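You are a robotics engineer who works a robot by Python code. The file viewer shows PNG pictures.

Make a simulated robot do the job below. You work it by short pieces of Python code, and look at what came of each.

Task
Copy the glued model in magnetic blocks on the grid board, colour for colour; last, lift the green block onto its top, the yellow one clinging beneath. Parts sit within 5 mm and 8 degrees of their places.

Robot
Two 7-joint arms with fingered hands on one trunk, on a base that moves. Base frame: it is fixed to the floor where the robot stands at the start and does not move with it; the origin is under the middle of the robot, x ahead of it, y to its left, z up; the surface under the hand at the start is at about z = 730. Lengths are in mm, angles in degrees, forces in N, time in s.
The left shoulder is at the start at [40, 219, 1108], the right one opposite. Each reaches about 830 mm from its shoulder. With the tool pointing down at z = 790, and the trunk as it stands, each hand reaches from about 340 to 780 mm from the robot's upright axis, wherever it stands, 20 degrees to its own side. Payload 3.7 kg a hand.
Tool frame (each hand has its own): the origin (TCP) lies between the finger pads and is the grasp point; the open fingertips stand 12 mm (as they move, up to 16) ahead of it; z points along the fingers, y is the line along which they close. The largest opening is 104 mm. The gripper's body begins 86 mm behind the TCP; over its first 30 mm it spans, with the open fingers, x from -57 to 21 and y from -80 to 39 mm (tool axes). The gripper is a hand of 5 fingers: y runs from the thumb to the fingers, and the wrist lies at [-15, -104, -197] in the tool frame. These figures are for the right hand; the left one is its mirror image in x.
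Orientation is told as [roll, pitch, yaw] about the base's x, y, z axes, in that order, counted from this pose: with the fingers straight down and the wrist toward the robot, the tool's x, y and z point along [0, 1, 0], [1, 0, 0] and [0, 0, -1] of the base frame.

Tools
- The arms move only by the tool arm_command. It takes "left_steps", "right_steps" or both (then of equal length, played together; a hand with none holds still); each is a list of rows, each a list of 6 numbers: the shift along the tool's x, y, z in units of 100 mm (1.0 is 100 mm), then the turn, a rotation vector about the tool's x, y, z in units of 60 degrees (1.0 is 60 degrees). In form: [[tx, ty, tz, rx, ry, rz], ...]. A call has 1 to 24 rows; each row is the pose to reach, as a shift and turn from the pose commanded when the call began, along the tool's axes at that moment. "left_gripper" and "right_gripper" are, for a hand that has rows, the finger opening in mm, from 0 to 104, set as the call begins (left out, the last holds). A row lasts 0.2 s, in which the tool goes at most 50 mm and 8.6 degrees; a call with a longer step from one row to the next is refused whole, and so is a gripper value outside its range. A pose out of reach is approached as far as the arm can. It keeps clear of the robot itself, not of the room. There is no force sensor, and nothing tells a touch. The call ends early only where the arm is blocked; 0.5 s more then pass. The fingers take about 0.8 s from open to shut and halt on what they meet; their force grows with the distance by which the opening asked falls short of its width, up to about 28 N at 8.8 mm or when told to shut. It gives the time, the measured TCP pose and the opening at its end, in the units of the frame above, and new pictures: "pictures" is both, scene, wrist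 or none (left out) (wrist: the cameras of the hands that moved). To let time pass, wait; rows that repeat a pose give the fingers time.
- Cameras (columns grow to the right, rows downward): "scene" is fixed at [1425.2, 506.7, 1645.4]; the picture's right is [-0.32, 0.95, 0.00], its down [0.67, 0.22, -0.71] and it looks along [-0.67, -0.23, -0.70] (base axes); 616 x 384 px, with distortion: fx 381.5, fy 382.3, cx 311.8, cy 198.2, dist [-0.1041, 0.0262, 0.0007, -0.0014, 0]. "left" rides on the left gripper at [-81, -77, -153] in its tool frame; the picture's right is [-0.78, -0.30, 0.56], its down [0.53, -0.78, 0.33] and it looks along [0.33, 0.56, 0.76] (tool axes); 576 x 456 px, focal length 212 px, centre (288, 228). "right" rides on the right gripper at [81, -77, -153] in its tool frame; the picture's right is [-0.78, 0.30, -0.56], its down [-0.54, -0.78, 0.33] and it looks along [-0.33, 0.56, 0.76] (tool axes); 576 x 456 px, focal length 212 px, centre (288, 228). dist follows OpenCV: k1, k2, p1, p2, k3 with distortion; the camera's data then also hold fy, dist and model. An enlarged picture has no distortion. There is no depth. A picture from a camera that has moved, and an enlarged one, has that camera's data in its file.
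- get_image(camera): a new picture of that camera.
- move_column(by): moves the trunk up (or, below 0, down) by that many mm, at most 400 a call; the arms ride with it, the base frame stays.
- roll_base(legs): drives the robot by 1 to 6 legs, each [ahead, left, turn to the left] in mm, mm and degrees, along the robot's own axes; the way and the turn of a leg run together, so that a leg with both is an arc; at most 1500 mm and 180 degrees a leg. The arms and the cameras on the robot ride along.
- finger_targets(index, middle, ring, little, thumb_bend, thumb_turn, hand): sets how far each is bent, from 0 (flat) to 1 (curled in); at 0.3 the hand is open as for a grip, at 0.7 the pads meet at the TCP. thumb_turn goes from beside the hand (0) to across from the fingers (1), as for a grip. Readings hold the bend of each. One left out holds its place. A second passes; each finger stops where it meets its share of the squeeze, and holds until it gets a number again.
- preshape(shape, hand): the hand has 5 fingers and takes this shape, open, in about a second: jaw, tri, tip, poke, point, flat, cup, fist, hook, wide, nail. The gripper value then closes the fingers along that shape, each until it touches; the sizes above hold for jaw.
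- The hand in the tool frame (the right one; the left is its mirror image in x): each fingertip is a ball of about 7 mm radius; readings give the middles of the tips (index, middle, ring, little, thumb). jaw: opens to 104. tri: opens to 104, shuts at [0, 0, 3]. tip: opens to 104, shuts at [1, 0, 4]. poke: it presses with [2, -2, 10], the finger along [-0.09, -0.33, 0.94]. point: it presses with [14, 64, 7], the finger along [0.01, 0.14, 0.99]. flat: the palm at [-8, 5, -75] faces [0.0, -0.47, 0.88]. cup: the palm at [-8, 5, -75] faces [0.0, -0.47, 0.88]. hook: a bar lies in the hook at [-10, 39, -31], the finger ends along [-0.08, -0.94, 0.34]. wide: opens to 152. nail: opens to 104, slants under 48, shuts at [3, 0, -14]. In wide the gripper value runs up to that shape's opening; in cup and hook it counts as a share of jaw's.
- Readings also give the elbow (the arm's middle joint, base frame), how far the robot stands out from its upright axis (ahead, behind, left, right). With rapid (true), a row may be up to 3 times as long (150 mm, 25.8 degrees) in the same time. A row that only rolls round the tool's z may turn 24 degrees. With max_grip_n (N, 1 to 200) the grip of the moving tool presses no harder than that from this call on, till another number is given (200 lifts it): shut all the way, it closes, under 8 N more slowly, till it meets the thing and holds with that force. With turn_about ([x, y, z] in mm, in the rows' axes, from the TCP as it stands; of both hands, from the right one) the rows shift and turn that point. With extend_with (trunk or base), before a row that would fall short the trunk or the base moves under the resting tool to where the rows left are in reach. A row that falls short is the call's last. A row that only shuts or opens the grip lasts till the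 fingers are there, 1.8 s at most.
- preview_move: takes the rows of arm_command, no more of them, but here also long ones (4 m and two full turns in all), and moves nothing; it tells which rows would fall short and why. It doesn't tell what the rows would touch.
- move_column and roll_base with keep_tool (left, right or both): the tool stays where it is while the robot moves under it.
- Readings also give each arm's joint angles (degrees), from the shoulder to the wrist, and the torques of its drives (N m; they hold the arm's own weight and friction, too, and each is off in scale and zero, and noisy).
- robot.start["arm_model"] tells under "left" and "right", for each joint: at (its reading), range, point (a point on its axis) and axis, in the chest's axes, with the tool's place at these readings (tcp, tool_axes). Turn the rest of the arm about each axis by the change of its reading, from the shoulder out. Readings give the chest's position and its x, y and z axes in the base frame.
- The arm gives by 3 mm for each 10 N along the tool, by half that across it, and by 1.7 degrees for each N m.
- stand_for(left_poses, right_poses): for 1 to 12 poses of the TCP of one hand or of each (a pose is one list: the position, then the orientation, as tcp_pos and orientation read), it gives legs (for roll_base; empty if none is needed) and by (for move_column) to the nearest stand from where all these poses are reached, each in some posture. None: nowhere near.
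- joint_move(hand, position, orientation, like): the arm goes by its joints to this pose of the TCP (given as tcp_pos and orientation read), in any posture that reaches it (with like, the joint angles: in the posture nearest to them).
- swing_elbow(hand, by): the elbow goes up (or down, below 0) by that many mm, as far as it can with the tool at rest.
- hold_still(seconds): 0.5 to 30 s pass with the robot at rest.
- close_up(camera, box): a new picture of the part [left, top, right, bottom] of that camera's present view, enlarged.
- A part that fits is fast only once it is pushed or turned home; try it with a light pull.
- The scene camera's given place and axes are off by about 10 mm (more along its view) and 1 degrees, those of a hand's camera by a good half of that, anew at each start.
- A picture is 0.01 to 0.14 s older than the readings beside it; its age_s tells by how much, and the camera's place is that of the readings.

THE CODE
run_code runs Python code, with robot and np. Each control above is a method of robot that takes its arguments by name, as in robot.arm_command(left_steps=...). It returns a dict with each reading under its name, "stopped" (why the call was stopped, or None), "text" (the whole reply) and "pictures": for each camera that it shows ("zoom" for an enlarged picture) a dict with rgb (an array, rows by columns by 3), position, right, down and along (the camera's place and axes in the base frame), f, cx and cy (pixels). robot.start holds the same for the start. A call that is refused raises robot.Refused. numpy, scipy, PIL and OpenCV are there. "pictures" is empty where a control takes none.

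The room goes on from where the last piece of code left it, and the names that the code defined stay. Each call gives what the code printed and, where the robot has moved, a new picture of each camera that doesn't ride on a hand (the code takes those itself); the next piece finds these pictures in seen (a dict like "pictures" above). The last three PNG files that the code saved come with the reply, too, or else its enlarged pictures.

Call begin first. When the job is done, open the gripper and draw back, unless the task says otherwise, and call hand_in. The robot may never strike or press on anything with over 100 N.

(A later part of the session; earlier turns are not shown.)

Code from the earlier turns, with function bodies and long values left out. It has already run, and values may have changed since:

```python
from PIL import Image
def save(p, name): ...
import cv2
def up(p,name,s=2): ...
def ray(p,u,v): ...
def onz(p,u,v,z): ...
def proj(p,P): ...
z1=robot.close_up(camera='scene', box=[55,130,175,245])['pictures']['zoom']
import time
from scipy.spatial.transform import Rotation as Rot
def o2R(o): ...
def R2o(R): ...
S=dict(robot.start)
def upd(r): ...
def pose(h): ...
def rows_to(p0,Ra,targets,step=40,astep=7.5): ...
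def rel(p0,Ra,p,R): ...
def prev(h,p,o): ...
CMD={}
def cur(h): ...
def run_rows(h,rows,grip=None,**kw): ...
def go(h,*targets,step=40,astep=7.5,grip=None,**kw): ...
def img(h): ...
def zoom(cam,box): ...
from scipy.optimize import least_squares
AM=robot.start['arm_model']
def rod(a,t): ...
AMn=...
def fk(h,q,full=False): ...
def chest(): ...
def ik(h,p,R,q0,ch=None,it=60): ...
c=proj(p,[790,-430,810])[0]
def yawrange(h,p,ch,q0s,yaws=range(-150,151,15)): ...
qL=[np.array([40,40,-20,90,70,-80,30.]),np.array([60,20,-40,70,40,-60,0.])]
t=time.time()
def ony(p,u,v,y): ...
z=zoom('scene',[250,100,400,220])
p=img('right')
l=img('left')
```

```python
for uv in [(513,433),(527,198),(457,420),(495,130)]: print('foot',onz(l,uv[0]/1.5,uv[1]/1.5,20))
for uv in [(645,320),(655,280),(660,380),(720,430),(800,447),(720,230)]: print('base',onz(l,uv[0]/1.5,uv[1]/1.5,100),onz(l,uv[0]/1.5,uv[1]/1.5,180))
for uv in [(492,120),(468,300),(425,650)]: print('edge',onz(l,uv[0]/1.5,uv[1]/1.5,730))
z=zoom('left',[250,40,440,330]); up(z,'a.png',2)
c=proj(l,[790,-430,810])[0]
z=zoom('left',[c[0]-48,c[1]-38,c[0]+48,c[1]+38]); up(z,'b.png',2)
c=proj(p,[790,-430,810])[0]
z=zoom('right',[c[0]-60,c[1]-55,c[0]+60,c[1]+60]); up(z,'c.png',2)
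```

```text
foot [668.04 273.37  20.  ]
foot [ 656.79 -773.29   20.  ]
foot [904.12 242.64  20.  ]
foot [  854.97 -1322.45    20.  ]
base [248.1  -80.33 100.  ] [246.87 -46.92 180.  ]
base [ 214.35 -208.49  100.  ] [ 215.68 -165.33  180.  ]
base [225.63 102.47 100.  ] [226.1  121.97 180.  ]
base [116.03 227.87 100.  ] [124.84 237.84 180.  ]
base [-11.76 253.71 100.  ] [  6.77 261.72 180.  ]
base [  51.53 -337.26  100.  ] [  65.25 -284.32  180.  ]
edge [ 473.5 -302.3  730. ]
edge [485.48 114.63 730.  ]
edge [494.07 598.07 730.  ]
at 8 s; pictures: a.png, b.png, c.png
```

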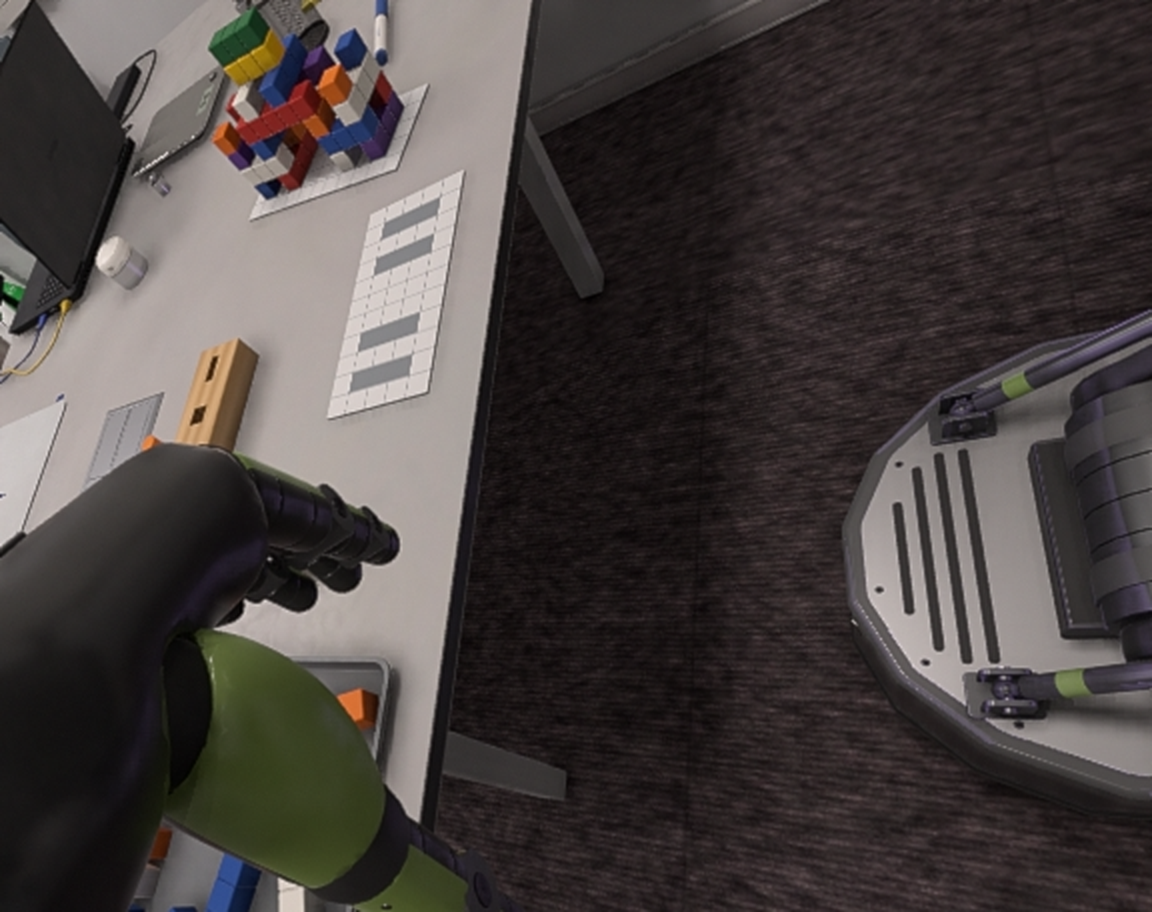

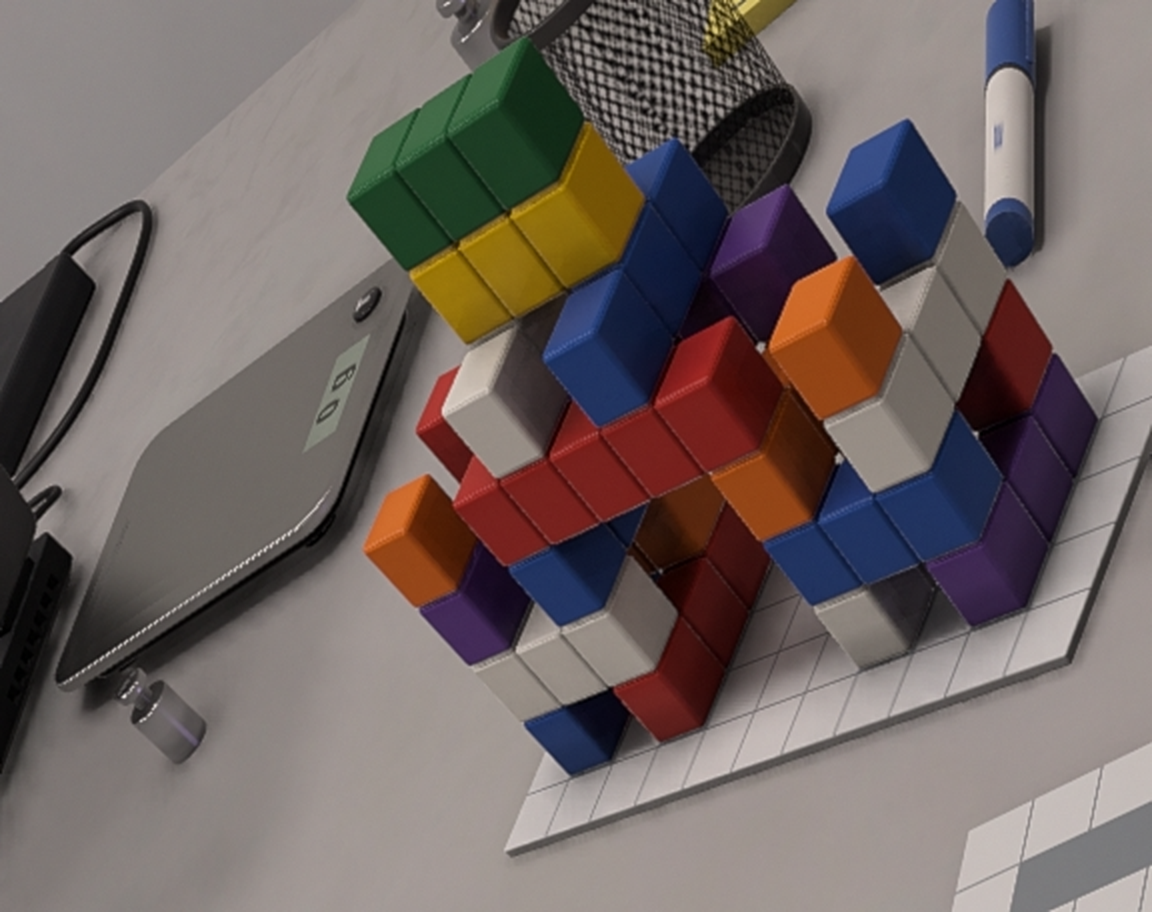

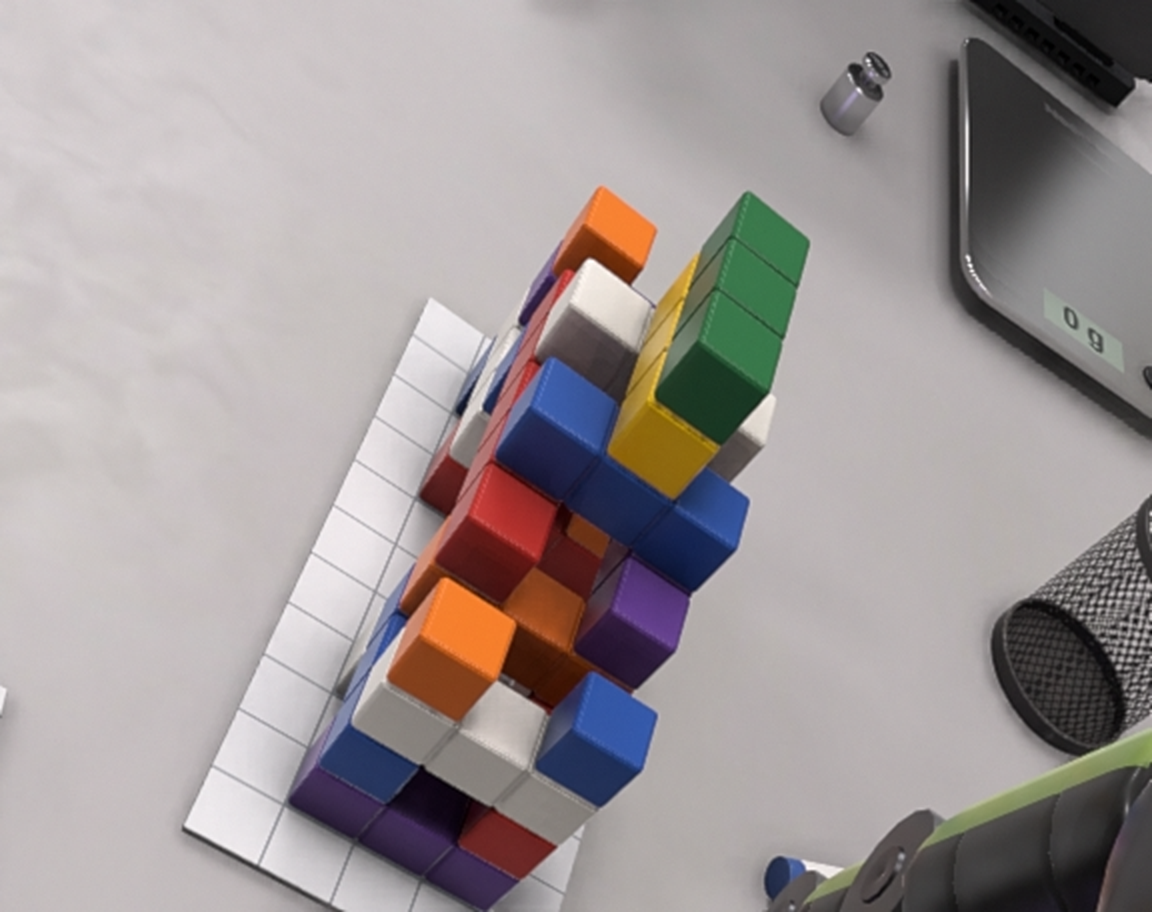

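```python
def roll(legs):
    r=upd(robot.roll_base(legs=legs)); CMD.clear(); return r
r=roll([[180,-150,0]])
print(r['text'])
l=img('left'); up(l,'l.png',1.5)
p=img('right'); up(p,'r.png',1.5)
print(prev('right',[640,-720,1000],[0,0,0]))
```

```text
time_s: 10.7
left_tcp_pos: [523.7, 182.6, 1000.1]
left_orientation: [0.3, 0.0, -60.3]
left_gripper_width: 103.8
left_shape: jaw
left_bend: [0.3, 0.3, 0.3, 0.3, 0.3, 0.97]
left_fingertips: [[-6.7, 57.4, 2.5], [10.5, 59.2, 4.1], [28.1, 59.6, -0.3], [43.0, 56.7, -19.2], [0.0, -59.3, 1.8]]
left_joint angles: [12.8, 68.4, 18.2, 119.6, 104.1, -94.6, -25.9]
left_joint torques: [5.69, 10.65, 4.91, 0.39, 0.51, 0.93, -0.08]
left_elbow: [266.5, 368.1, 1021.4]
right_tcp_pos: [578.6, -482.3, 1037.0]
right_orientation: [0.1, -0.2, -20.4]
right_gripper_width: 103.5
right_shape: jaw
right_bend: [0.3, 0.3, 0.3, 0.3, 0.3, 0.97]
right_fingertips: [[5.8, 57.3, 2.6], [-11.2, 58.6, 3.6], [-27.9, 58.7, -0.4], [-42.5, 57.8, -19.1], [-0.7, -59.1, 2.7]]
right_joint angles: [84.3, 77.3, -58.9, 130.4, -110.1, 97.4, -113.4]
right_joint torques: [8.73, 0.87, 7.05, -2.03, -1.03, -0.11, -0.01]
right_elbow: [303.6, -672.0, 1130.4]
trunk travel left (down, up): [-363.0, 108.0]
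robot x, y, heading: [181.4, -145.7, -0.6]
stands out: [473.0, 367.0, 589.0, 595.0]
chest position: [180.3, -147.7, 1126.1]
chest axes: [[1.0, -0.008, -0.0006], [0.008, 1.0, 0.0], [0.0006, 0.0, 1.0]]
right hand would fall short: row 1 (row 1: joint 7 at its end (1 is at the shoulder); short by 40.0 mm and 4.0 degrees; another posture of the arm reaches the last pose; with extend_with the robot looks for a place from which the rows are in reach)
right fingertips at the last pose, as now bent (base frame): [[699.0, -714.0, 997.0], [700.0, -731.0, 996.0], [700.0, -748.0, 1000.0], [698.0, -763.0, 1019.0], [582.0, -720.0, 997.0]]
at 11 s; pictures: scene, l.png, r.png
```

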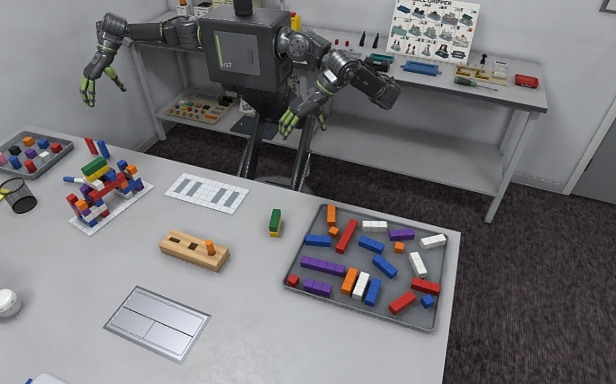

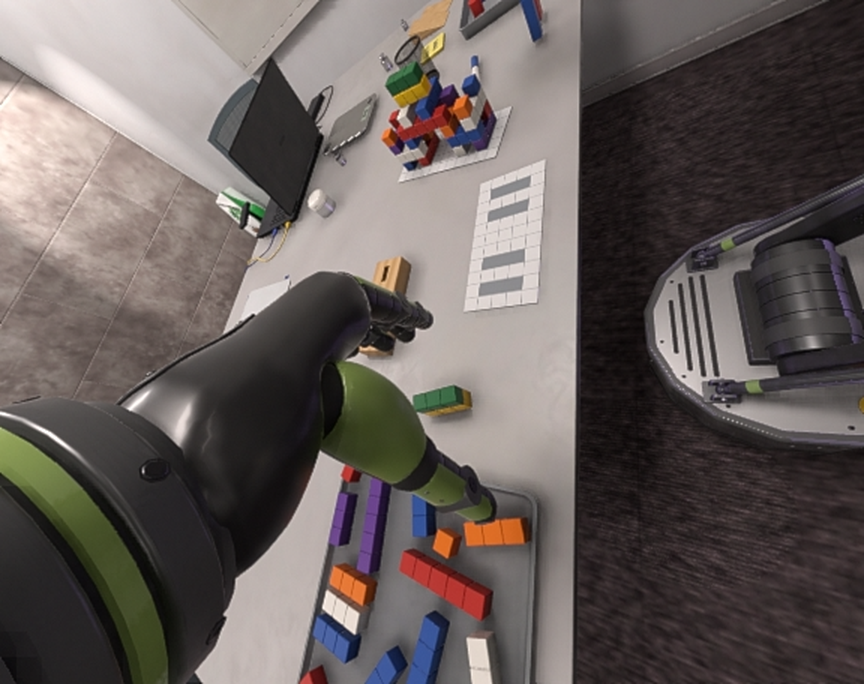

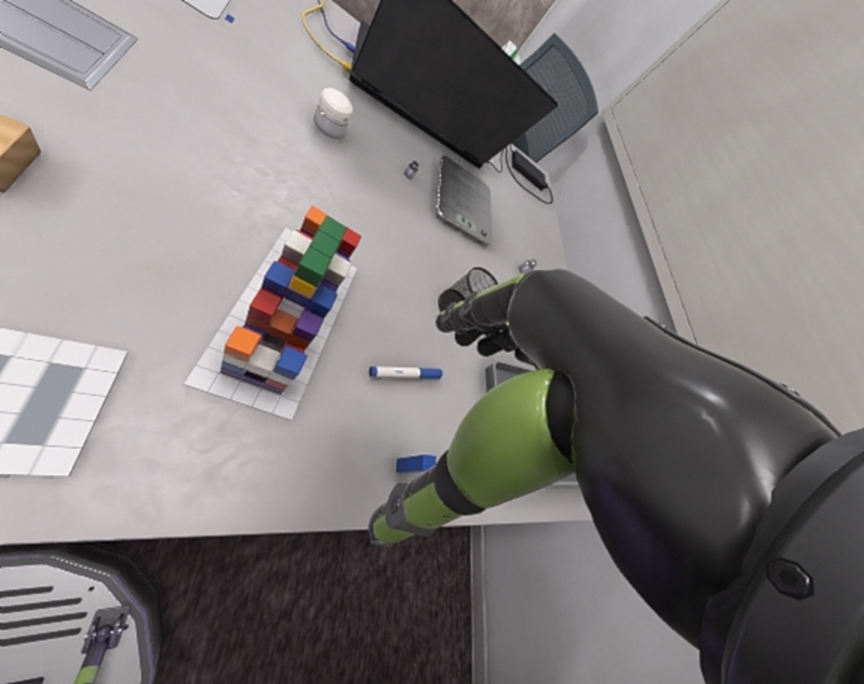

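```python
def check_rows(h,rows):
    p0,Ra=cur(h)
    rs=rows
    if len(rs)>24:
        idx=np.unique(np.linspace(0,len(rs)-1,24).round().astype(int)); rs=[rs[i] for i in idx]
    t=robot.preview_move(**{h+'_steps':[rel(p0,Ra,p,R) for p,R in rs]})['text']
    return t.startswith('every row is in reach'),t
def go(h,*targets,step=40,astep=7.5,grip=None,check=True,**kw):
    T=[(np.array(p,float),(o2R(o) if np.ndim(o)==1 else o)) for p,o in targets]
    p0,Ra=cur(h)
    rows=rows_to(p0,Ra,T,step,astep)
    if check:
        ok,t=check_rows(h,rows)
        if not ok: raise RuntimeError(t)
    return run_rows(h,rows,grip,**kw)
go('right',([650,-720,1010],[0,0,-15]))
p=img('right'); up(p,'r.png',1.5)
c=proj(p,[780,-430,810])[0]; print(c)
z=zoom('right',[max(0,c[0]-110),max(0,c[1]-110),c[0]+110,c[1]+110]); up(z,'a.png',2)
```

```text
[ 15.24 143.26]
at 13 s; pictures: scene, r.png, a.png
```

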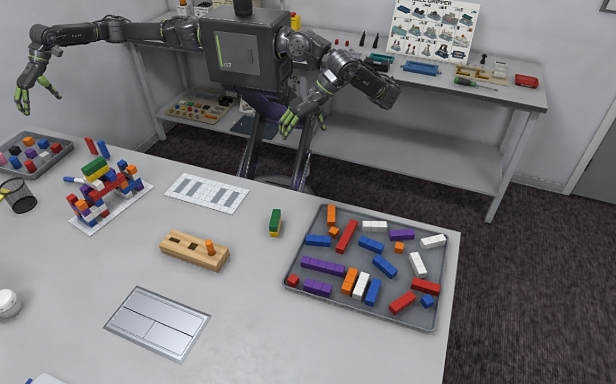

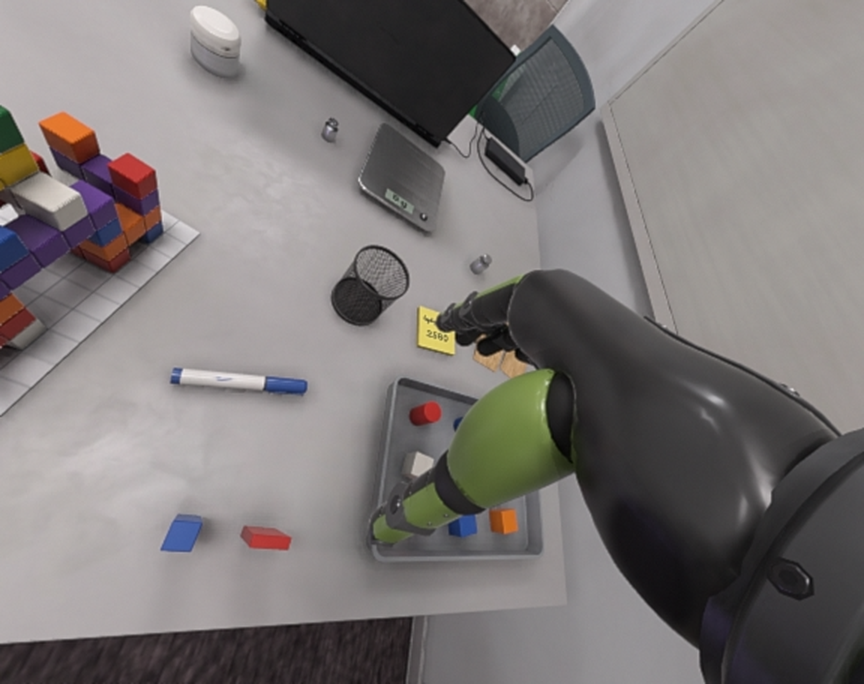

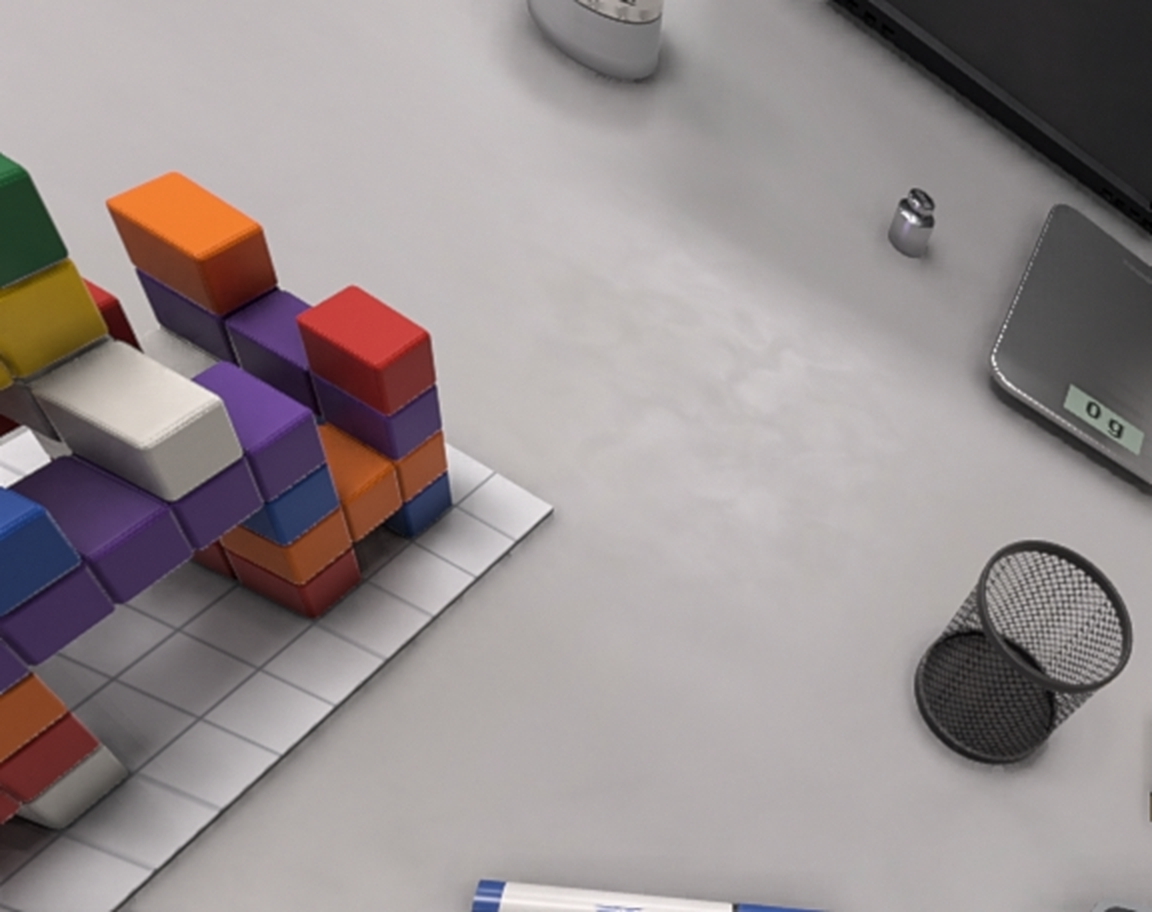

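```python
go('right',([500,-520,1060],[0,0,-25]))
print(S['right_tcp_pos'],S['stands out'])
CAL=[]
def rec(h='left'):
    p=img(h); p=dict(p); p['tcp']=pose(h); p['cmd']=cur(h); p['q']=S[h+'_joint angles']; return p
poses=[([600,20,900],[0,0,-60]),([620,-20,830],[0,0,-90]),([640,-60,850],[0,0,-110]),([620,-60,830],[0,0,-45]),([580,-60,850],[0,0,0]),([560,-130,830],[0,0,0]),([600,-60,900],[0,0,25]),([600,-60,900],[15,0,-20]),([600,-60,880],[0,15,-30]),([620,-40,880],[-12,-10,-70])]
for P,o in poses:
    try:
        go('left',(P,o)); CAL.append(rec()); print(P,o,S['left_tcp_pos'],S['left_orientation'],S['left_joint angles'])
    except RuntimeError as e: print('skip',P,o,e)
def sheet(ims,name,cols=3,s=1):
    h,w=ims[0].shape[:2];rows=(len(ims)+cols-1)//cols
    M=np.zeros((rows*h,cols*w,3),np.uint8)
    for i,a in enumerate(ims): M[i//cols*h:i//cols*h+a.shape[0],i%cols*w:i%cols*w+a.shape[1]]=a[:h,:w]
    if s!=1: M=cv2.resize(M,None,fx=s,fy=s,interpolation=cv2.INTER_AREA if s<1 else cv2.INTER_CUBIC)
    Image.fromarray(M).save(name)
sheet([c['rgb'] for c in CAL],'a.png',4,0.75)
```

```text
[501.1, -518.8, 1058.7] [417.0, 367.0, 589.0, 605.0]
[600, 20, 900] [0, 0, -60] [600.4, 22.4, 900.0] [0.1, -0.2, -59.8] [36.5, 46.6, -26.6, 119.1, 74.1, -83.9, -11.4]
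[620, -20, 830] [0, 0, -90] [622.4, -17.6, 829.4] [-0.1, -0.3, -90.1] [40.6, 36.0, -36.8, 98.9, 81.6, -85.9, -48.0]
[640, -60, 850] [0, 0, -110] [642.1, -58.8, 851.4] [-0.2, 0.1, -110.1] [52.0, 25.5, -42.5, 84.7, 86.3, -96.2, -63.7]
[620, -60, 830] [0, 0, -45] [620.2, -58.8, 831.2] [-0.2, -0.1, -44.6] [32.7, 32.0, -37.4, 117.3, 45.6, -81.1, 7.6]
[580, -60, 850] [0, 0, 0] [578.4, -59.0, 851.3] [-0.2, -0.2, 0.0] [28.7, 20.9, -42.8, 131.7, 9.8, -110.8, 50.2]
[560, -130, 830] [0, 0, 0] [558.5, -127.4, 830.2] [0.1, -0.1, 0.0] [28.5, 11.2, -53.9, 126.5, -0.7, -112.6, 54.8]
[600, -60, 900] [0, 0, 25] [599.7, -57.2, 902.9] [0.0, 0.0, 25.1] [75.3, 28.4, -80.3, 124.7, 45.4, -115.1, 109.1]
[600, -60, 900] [15, 0, -20] [601.1, -57.5, 901.6] [15.1, 0.0, -19.9] [87.6, 35.2, -94.1, 129.1, 45.5, -90.0, 70.8]
[600, -60, 880] [0, 15, -30] [601.5, -60.9, 880.6] [-0.1, 14.8, -30.2] [85.9, 40.2, -90.4, 116.3, 69.4, -73.6, 49.1]
[620, -40, 880] [-12, -10, -70] [621.4, -37.7, 880.6] [-12.3, -10.2, -70.1] [69.7, 53.8, -77.3, 102.5, 111.2, -51.0, -31.3]
at 31 s; pictures: scene, a.png
```

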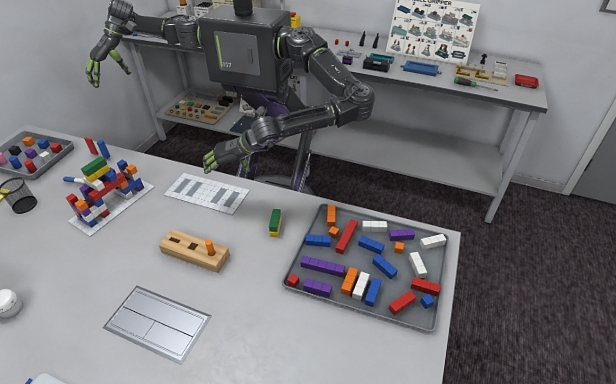

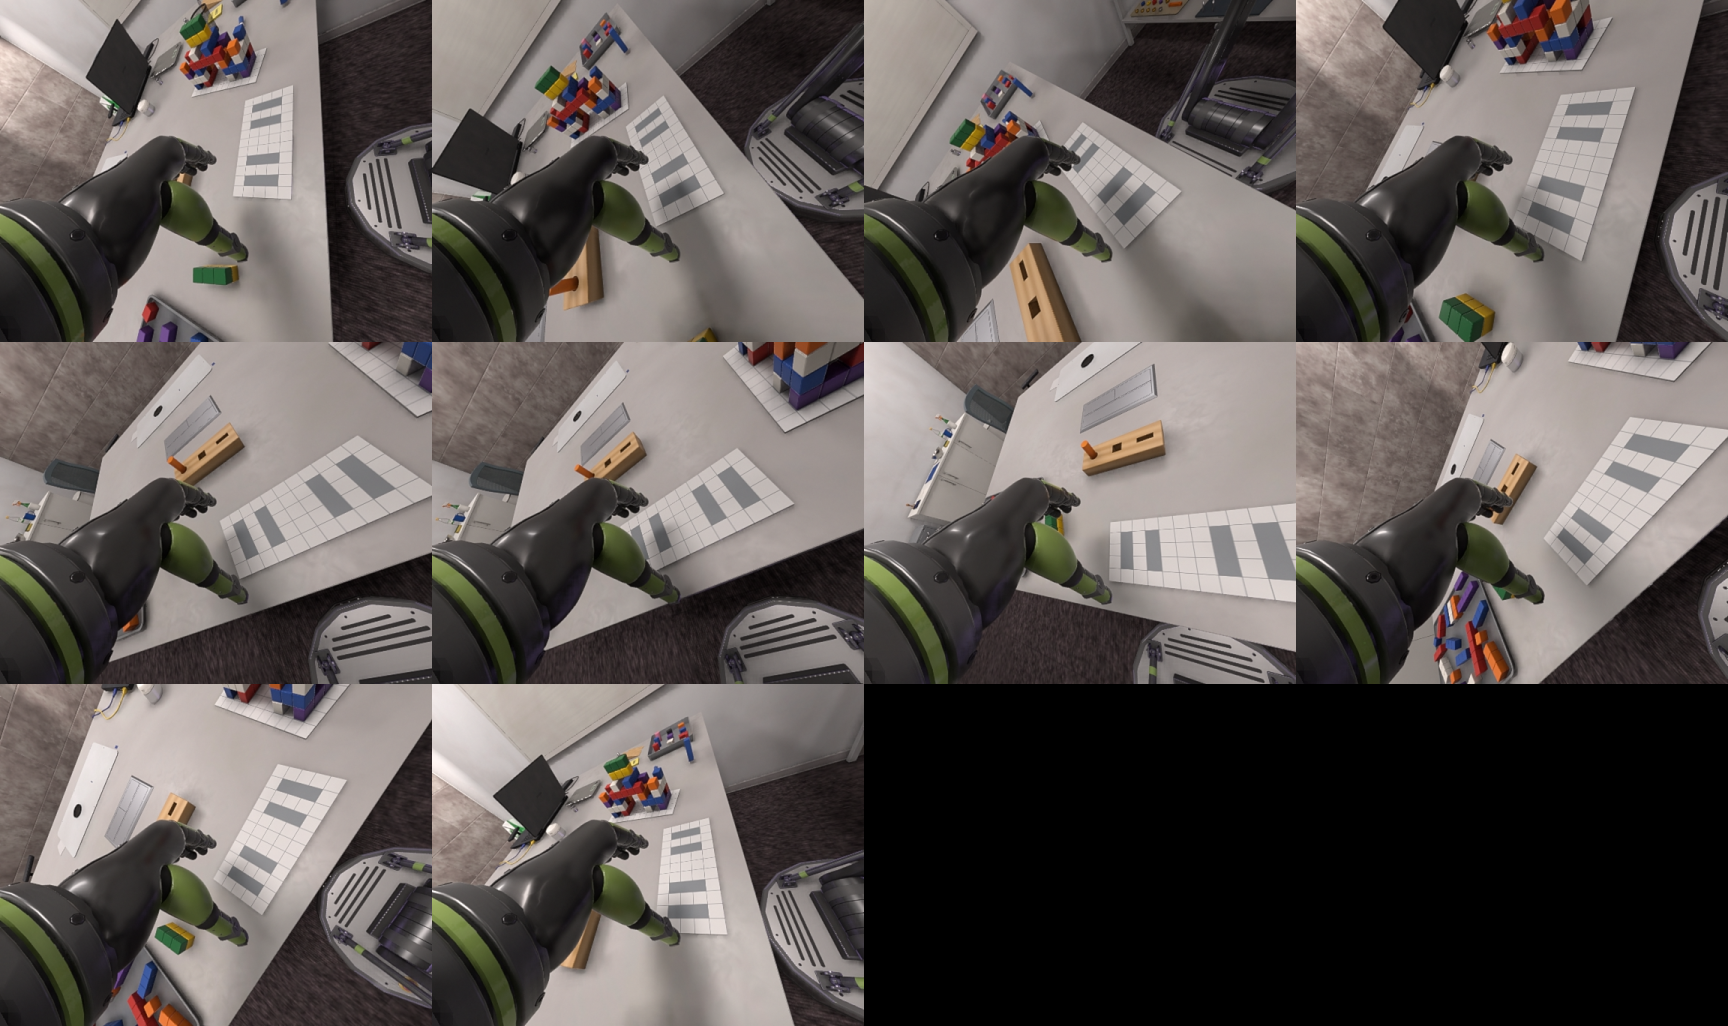

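```python
from scipy import ndimage as ndi
CELL=25.0
def campose(p): return np.array(p['position'],float),np.stack([p['right'],p['down'],p['along']],1)
def orth(M):
    U,_,Vt=np.linalg.svd(M);return U@Vt
def Tm(p,R):
    T=np.eye(4);T[:3,:3]=R;T[:3,3]=p;return T
def camT(p):
    c,R=campose(p);return Tm(c,orth(R))
def v2T(v): return Tm(v[:3],Rot.from_rotvec(np.radians(v[3:6])).as_matrix())
def T2v(T): return np.r_[T[:3,3],np.degrees(Rot.from_matrix(T[:3,:3]).as_rotvec())]
inv=np.linalg.inv
def app(T,P): return np.asarray(P,float)@T[:3,:3].T+T[:3,3]
def pix(p,Pc): 
    Pc=np.asarray(Pc);return np.stack([p['cx']+p['f']*Pc[...,0]/Pc[...,2],p['cy']+p.get('fy',p['f'])*Pc[...,1]/Pc[...,2]],-1)
PX=3; MX,MY=90,165
gx,gy=np.meshgrid(np.arange(-MX*PX,MX*PX+1)/PX,np.arange(-MY*PX,MY*PX+1)/PX)
def board_tex(X,Y):
    t=np.full(X.shape,185.)
    ins=(abs(X)<=62.5)&(abs(Y)<=137.5); t[ins]=220
    dl=np.minimum(abs((X+62.5+12.5)%25-12.5),abs((Y+137.5+12.5)%25-12.5))
    t[ins&(dl<0.4)&(abs(X)<61)&(abs(Y)<136)]=130
    for yc in(-100,-50,50,100): t[(abs(X)<=37.8)&(abs(Y-yc)<=12.8)]=135
    return t
g2x,g2y=np.meshgrid((np.arange(gx.shape[1]*3)-1)/PX/3-MX,(np.arange(gx.shape[0]*3)-1)/PX/3-MY)
TEX=cv2.resize(board_tex(g2x,g2y).astype(np.float32),(gx.shape[1],gx.shape[0]),interpolation=cv2.INTER_AREA)
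TEXb=cv2.GaussianBlur(TEX,(0,0),1.5)
def rectify(p,Tcb,gray=True):
    uv=pix(p,app(Tcb,np.stack([gx,gy,0*gx],-1))).astype(np.float32)
    im=p['rgb'].astype(np.float32)
    if gray: im=im.mean(2)
    return cv2.remap(im,uv[...,0],uv[...,1],cv2.INTER_CUBIC,borderValue=0)
def subpeak(m):
    y,x=np.unravel_index(np.argmax(m),m.shape)
    if not(0<x<m.shape[1]-1 and 0<y<m.shape[0]-1): return None
    dx=0.5*(m[y,x-1]-m[y,x+1])/(m[y,x-1]-2*m[y,x]+m[y,x+1]);dy=0.5*(m[y-1,x]-m[y+1,x])/(m[y-1,x]-2*m[y,x]+m[y+1,x])
    return x+dx,y+dy,m[y,x]
def grid_matches(p,Tcb,search=6,half=8,thr=0.7):
    Rr=rectify(p,Tcb);O=[];U=[]
    for X in np.arange(-37.5,38,25):
        for Y in np.arange(-112.5,113,25):
            cx=int(round((X+MX)*PX));cy=int(round((Y+MY)*PX));h=half*PX;s=int(search*PX)
            w=Rr[cy-h-s:cy+h+s+1,cx-h-s:cx+h+s+1]
            if w.min()<=5: continue
            m=cv2.matchTemplate(w,TEXb[cy-h:cy+h+1,cx-h:cx+h+1],cv2.TM_CCOEFF_NORMED)
            k=subpeak(m)
            if k is None or k[2]<thr: continue
            O.append([X,Y,0]);U.append(pix(p,app(Tcb,[X+(k[0]-s)/PX,Y+(k[1]-s)/PX,0])))
    return np.array(O),np.array(U)
def coarse(p,Tcb):
    Rr=rectify(p,Tcb);s=24*PX
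    f=lambda a:np.clip(a-cv2.GaussianBlur(a,(0,0),25),-40,40)
    m=cv2.matchTemplate(f(cv2.GaussianBlur(Rr,(0,0),5)),f(cv2.GaussianBlur(TEX,(0,0),5))[s:-s,s:-s],cv2.TM_CCOEFF_NORMED)
    y,x=np.unravel_index(np.argmax(m),m.shape)
    return Tcb@Tm([(x-s)/PX,(y-s)/PX,0],np.eye(3))
def pnp(p,O,U,T0):
    r=least_squares(lambda v:(pix(p,app(T0@v2T(v),O))-U).ravel(),np.zeros(6),loss='soft_l1',f_scale=0.3)
    return T0@v2T(r.x),np.sqrt(np.mean(r.fun**2))
def board_pose(p,Tcb,do_coarse=True):
    if do_coarse: Tcb=coarse(p,Tcb)
    for s in(7,4,2):
        O,U=grid_matches(p,Tcb,s)
        if len(O)<6: return None
        Tcb,e=pnp(p,O,U,Tcb)
    return Tcb,O,U,e
c=CAL[0]
cs=np.array([onz(c,u/0.75,v/0.75,733) for u,v in [(245,96),(293,86),(292,199),(234,196)]]);print(cs)
B0=Tm(cs.mean(0),np.eye(3))
for c in CAL:
    c['b']=board_pose(c,inv(camT(c))@B0)
    print(len(c['b'][1]),round(c['b'][3],3),T2v(camT(c)@c['b'][0]))
sheet([np.clip(rectify(c,c['b'][0],False),0,255).astype(np.uint8) for c in CAL],'a.png',5,0.5)
```

```text
[[ 668.61 -307.07  733.  ]
 [ 543.46 -283.23  733.  ]
 [ 549.04  -14.12  733.  ]
 [ 671.19  -17.48  733.  ]]
40 0.132 [ 609.72 -153.62  731.6     0.03    0.11   -1.71]
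38 0.113 [ 608.39 -150.82  732.1     0.16    0.05   -1.72]
34 0.059 [ 606.95 -149.06  732.11    0.13    0.06   -1.64]
40 0.065 [ 609.95 -156.2   731.52    0.05    0.23   -1.68]
40 0.06 [ 614.01 -156.4   731.19   -0.08    0.2    -1.67]
36 0.089 [ 614.99 -154.74  731.25   -0.04    0.18   -1.74]
37 0.108 [ 616.27 -156.22  732.94   -0.02    0.31   -1.83]
40 0.054 [ 612.86 -156.01  730.28    0.06    0.14   -1.64]
40 0.053 [ 610.22 -155.73  732.22    0.11    0.2    -1.72]
38 0.109 [ 608.28 -153.94  733.31   -0.13    0.2    -1.74]
at 31 s; pictures: a.png
```

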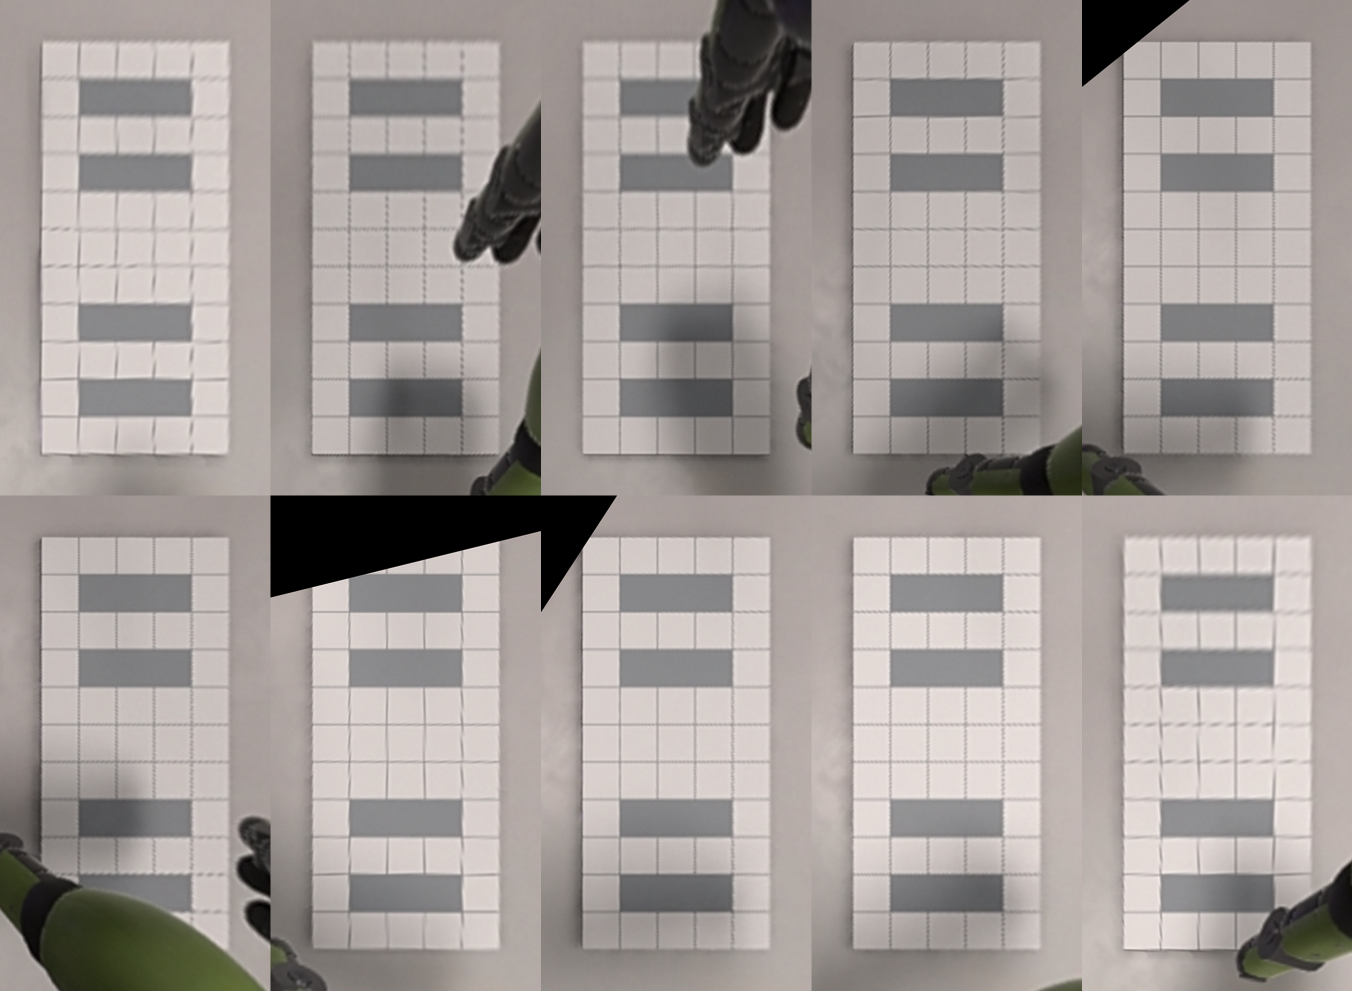

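```python
for c in CAL: print(T2v(inv(Tm(*c['tcp']))@camT(c)), T2v(inv(Tm(*c['cmd']))@camT(c)))
TCn=np.mean([inv(Tm(*c['tcp']))@camT(c) for c in CAL],0);TCn[:3,:3]=orth(TCn[:3,:3])
def solve(key,scale=False):
    def res(x):
        X=TCn@v2T(x[:6]);B=Tm(x[6:9],Rot.from_euler('xyz',x[9:12],degrees=True).as_matrix());out=[]
        for c in CAL:
            T=camT(c)@inv(TCn) if key=='cam' else Tm(*c[key])
            Tcb=c['b'][0].copy()
            if scale: Tcb[:3,3]*=x[12]
            v=T2v(inv(T)@B@inv(Tcb)@inv(X)); out+=list(v[:3]/1.0)+list(v[3:]/0.12)
        return np.array(out+list(x[:3]/6)+list(x[3:6]/0.7))
    r=least_squares(res,np.r_[np.zeros(6),610,-154,732,0,0,-1.7,1])
    print(key,r.x, r.x[12]*25);print(r.fun[:-6].reshape(-1,6)*[1,1,1,.12,.12,.12]); print('sd',np.sqrt(np.diag(np.linalg.pinv(r.jac.T@r.jac))))
    return r.x
xa=solve('cam');xb=solve('cmd');xc=solve('cam',True)
```

```text
[ -78.93  -76.11 -153.2   -38.41  -38.47 -143.74] [ -77.92  -78.24 -152.8   -38.7   -38.66 -143.83]
[ -81.    -77.46 -153.17  -38.59  -38.37 -143.64] [ -78.2   -80.8  -152.3   -38.52  -38.81 -143.55]
[ -81.96  -77.28 -152.58  -38.68  -38.56 -143.78] [ -79.73  -79.   -154.4   -38.36  -38.52 -143.81]
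[ -81.39  -75.47 -152.35  -38.62  -38.46 -143.61] [ -80.4   -75.87 -153.7   -38.62  -38.59 -144.06]
[ -79.73  -75.87 -152.29  -38.43  -38.59 -143.77] [ -78.2   -78.   -153.6   -38.26  -38.92 -143.83]
[ -80.03  -76.44 -151.97  -38.55  -38.61 -143.57] [ -77.7   -78.2  -151.9   -38.7   -38.7  -143.51]
[ -81.14  -76.66 -153.1   -38.48  -38.68 -143.56] [ -78.61  -75.61 -156.    -38.53  -38.66 -143.65]
[ -81.95  -75.22 -152.72  -38.64  -38.53 -143.71] [ -79.29  -74.83 -153.45  -38.8   -38.44 -143.76]
[ -80.67  -77.33 -154.12  -38.69  -38.24 -143.67] [ -80.3   -76.6  -154.95  -38.61  -38.55 -143.49]
[ -82.29  -76.81 -153.34  -38.73  -38.59 -143.72] [ -79.38  -79.03 -154.86  -38.34  -38.96 -143.72]
cam [  -5.09    4.02    0.29    0.17    0.01    0.07  613.37 -150.5   733.4    -0.03    0.11   -1.86    1.  ] 25.0
[[-0.69  0.16 -0.21  0.05 -0.02 -0.  ]
 [-0.52  0.35  0.54 -0.08 -0.05 -0.01]
 [ 0.95 -0.23  0.37 -0.07  0.02  0.07]
 [ 0.68 -0.61 -0.38 -0.04  0.04  0.03]
 [-0.02  0.48 -0.87  0.02  0.06  0.04]
 [-1.58 -0.7  -0.69  0.04  0.02 -0.03]
 [ 0.74  0.32  1.   -0.07 -0.08 -0.12]
 [ 0.4  -0.26  0.04 -0.01 -0.06  0.05]
 [ 0.52  0.65  0.52 -0.04 -0.02  0.01]
 [-0.3  -0.19 -0.35  0.19  0.11 -0.03]]
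sd [1.35 1.02 1.59 0.14 0.1  0.17 0.61 0.5  2.13 0.06 0.06 0.23 0.  ]
cmd [  -5.53    4.41   -0.89    0.16   -0.08   -0.21  612.72 -152.02  733.57   -0.05    0.1    -1.63    1.  ] 25.0
[[ 0.24 -0.11  0.7   0.02  0.05 -0.16]
 [ 0.36 -1.    1.88 -0.17 -0.01  0.15]
 [ 0.86 -0.48  0.11  0.09 -0.07  0.06]
 [-0.77  0.75 -0.15 -0.   -0.02 -0.3 ]
 [-0.1  -0.75 -0.46 -0.09 -0.22  0.04]
 [-0.24 -1.84  0.88 -0.01  0.18  0.1 ]
 [ 1.63  0.68 -1.23 -0.04 -0.08 -0.05]
 [ 0.55  1.46 -0.2   0.16  0.12 -0.08]
 [-1.01  1.43 -0.71  0.04  0.07  0.2 ]
 [-1.33 -0.2  -0.87 -0.02 -0.02  0.05]]
sd [1.35 1.02 1.59 0.14 0.1  0.17 0.61 0.5  2.13 0.06 0.06 0.23 0.  ]
cam [  -5.12    4.      0.71    0.17    0.01    0.07  613.41 -150.33  733.73   -0.04    0.11   -1.86    1.  ] 24.945626235944214
[[-0.74  0.28 -0.13  0.05 -0.02 -0.  ]
 [-0.5   0.39  0.46 -0.08 -0.05 -0.01]
 [ 0.94 -0.28  0.34 -0.07  0.02  0.07]
 [ 0.67 -0.67 -0.46 -0.04  0.04  0.03]
 [-0.05  0.5  -0.9   0.02  0.06  0.04]
 [-1.45 -0.64 -0.77  0.04  0.02 -0.03]
 [ 0.69  0.27  1.08 -0.07 -0.08 -0.12]
 [ 0.38 -0.29  0.11 -0.01 -0.06  0.05]
 [ 0.53  0.62  0.54 -0.04 -0.02  0.01]
 [-0.3  -0.2  -0.3   0.19  0.11 -0.03]]
sd [1.36 1.02 2.09 0.14 0.1  0.17 0.62 0.74 2.38 0.06 0.06 0.23 0.01]
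at 31 s; pictures: none, as the robot has not moved
```

```python
XC=TCn@v2T(xa[:6])   # camera in tool
DC=v2T(xa[:6])
def cT(p): return camT(p)@DC   # corrected left camera pose
BRD=Tm(xa[6:9],Rot.from_euler('z',xa[11],degrees=True).as_matrix())
def grip(h,w,n=1,**kw):
    return run_rows(h,[cur(h)]*n,w,**kw)
P=np.array([640,-60,980.]);d=np.array([1425.2,506.7,1645.4])-P;d/=np.linalg.norm(d)
y=np.cross(np.array([0,0,-1.]),d);y/=np.linalg.norm(y);Rv=np.stack([d,y,np.cross(d,y)],1);print(R2o(Rv))
go('left',(P,Rv))
sc0=robot.get_image(camera='scene')['pictures']['scene']
ims=[];PROF={}
for sh in('jaw','tri','tip'):
    upd(robot.preshape(shape=sh,hand='left'))
    for w in(85,33,24):
        grip('left',w,2)
        c=proj(z1,P)[0]; cc=proj(sc0,P-Rv[:,2]*35)[0]
        z=zoom('scene',[cc[0]-34,cc[1]-26,cc[0]+34,cc[1]+34]);PROF[sh,w]=(z,S['left_fingertips'],pose('left'))
        ims.append(z['rgb']);print(sh,w,S['left_gripper_width'],S['left_fingertips'],S['left_bend'])
sheet(ims,'a.png',3)
```

```text
[ 34.5    0.   -54.18]
jaw 85 85.3 [[-6.5, 49.4, 4.0], [12.0, 49.4, 3.9], [27.1, 49.6, -0.6], [42.6, 50.6, -15.6], [-0.2, -50.0, 2.6]] [0.38, 0.38, 0.37, 0.37, 0.37, 0.98]
jaw 33 32.6 [[-6.4, 22.7, 4.7], [10.3, 23.3, 4.2], [27.5, 23.9, 0.7], [42.1, 25.7, -12.2], [0.7, -24.1, 2.6]] [0.58, 0.58, 0.57, 0.57, 0.57, 1.0]
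jaw 24 23.4 [[-5.4, 19.0, 4.2], [10.4, 18.8, 3.8], [26.9, 19.4, 0.2], [42.0, 20.5, -12.1], [0.4, -20.1, 2.8]] [0.61, 0.6, 0.61, 0.61, 0.61, 1.0]
tri 85 88.4 [[-9.0, 49.2, 4.2], [9.3, 50.1, 4.4], [24.3, -7.1, -55.2], [37.1, -9.0, -62.6], [0.4, -51.5, 3.7]] [0.38, 0.37, 0.95, 0.96, 0.35, 0.98]
tri 33 31.8 [[-8.2, 22.5, 4.0], [10.0, 24.1, 4.2], [25.0, -6.3, -55.8], [35.8, -7.5, -62.4], [-0.2, -24.4, 3.1]] [0.58, 0.58, 0.95, 0.96, 0.58, 1.0]
tri 24 24.5 [[-8.7, 19.0, 4.0], [9.0, 19.8, 3.2], [25.0, -6.3, -55.8], [35.8, -7.5, -62.4], [0.0, -18.3, 1.7]] [0.61, 0.62, 0.95, 0.96, 0.61, 1.0]
tip 85 83.4 [[0.1, 50.0, 3.9], [9.7, -4.0, -46.8], [24.5, -6.9, -54.7], [36.2, -8.1, -62.1], [0.1, -50.8, 3.4]] [0.37, 0.93, 0.95, 0.96, 0.38, 0.99]
tip 33 32.3 [[0.1, 22.0, 4.3], [9.7, -4.0, -46.8], [24.1, -7.7, -56.1], [35.9, -8.6, -62.1], [0.2, -24.4, 3.6]] [0.58, 0.93, 0.95, 0.96, 0.57, 1.0]
tip 24 19.4 [[0.1, 19.2, 4.3], [9.7, -4.0, -46.8], [24.1, -7.7, -56.1], [37.5, -7.9, -62.7], [0.0, -18.9, 3.0]] [0.6, 0.93, 0.95, 0.96, 0.64, 1.0]
at 48 s; pictures: scene, a.png
```

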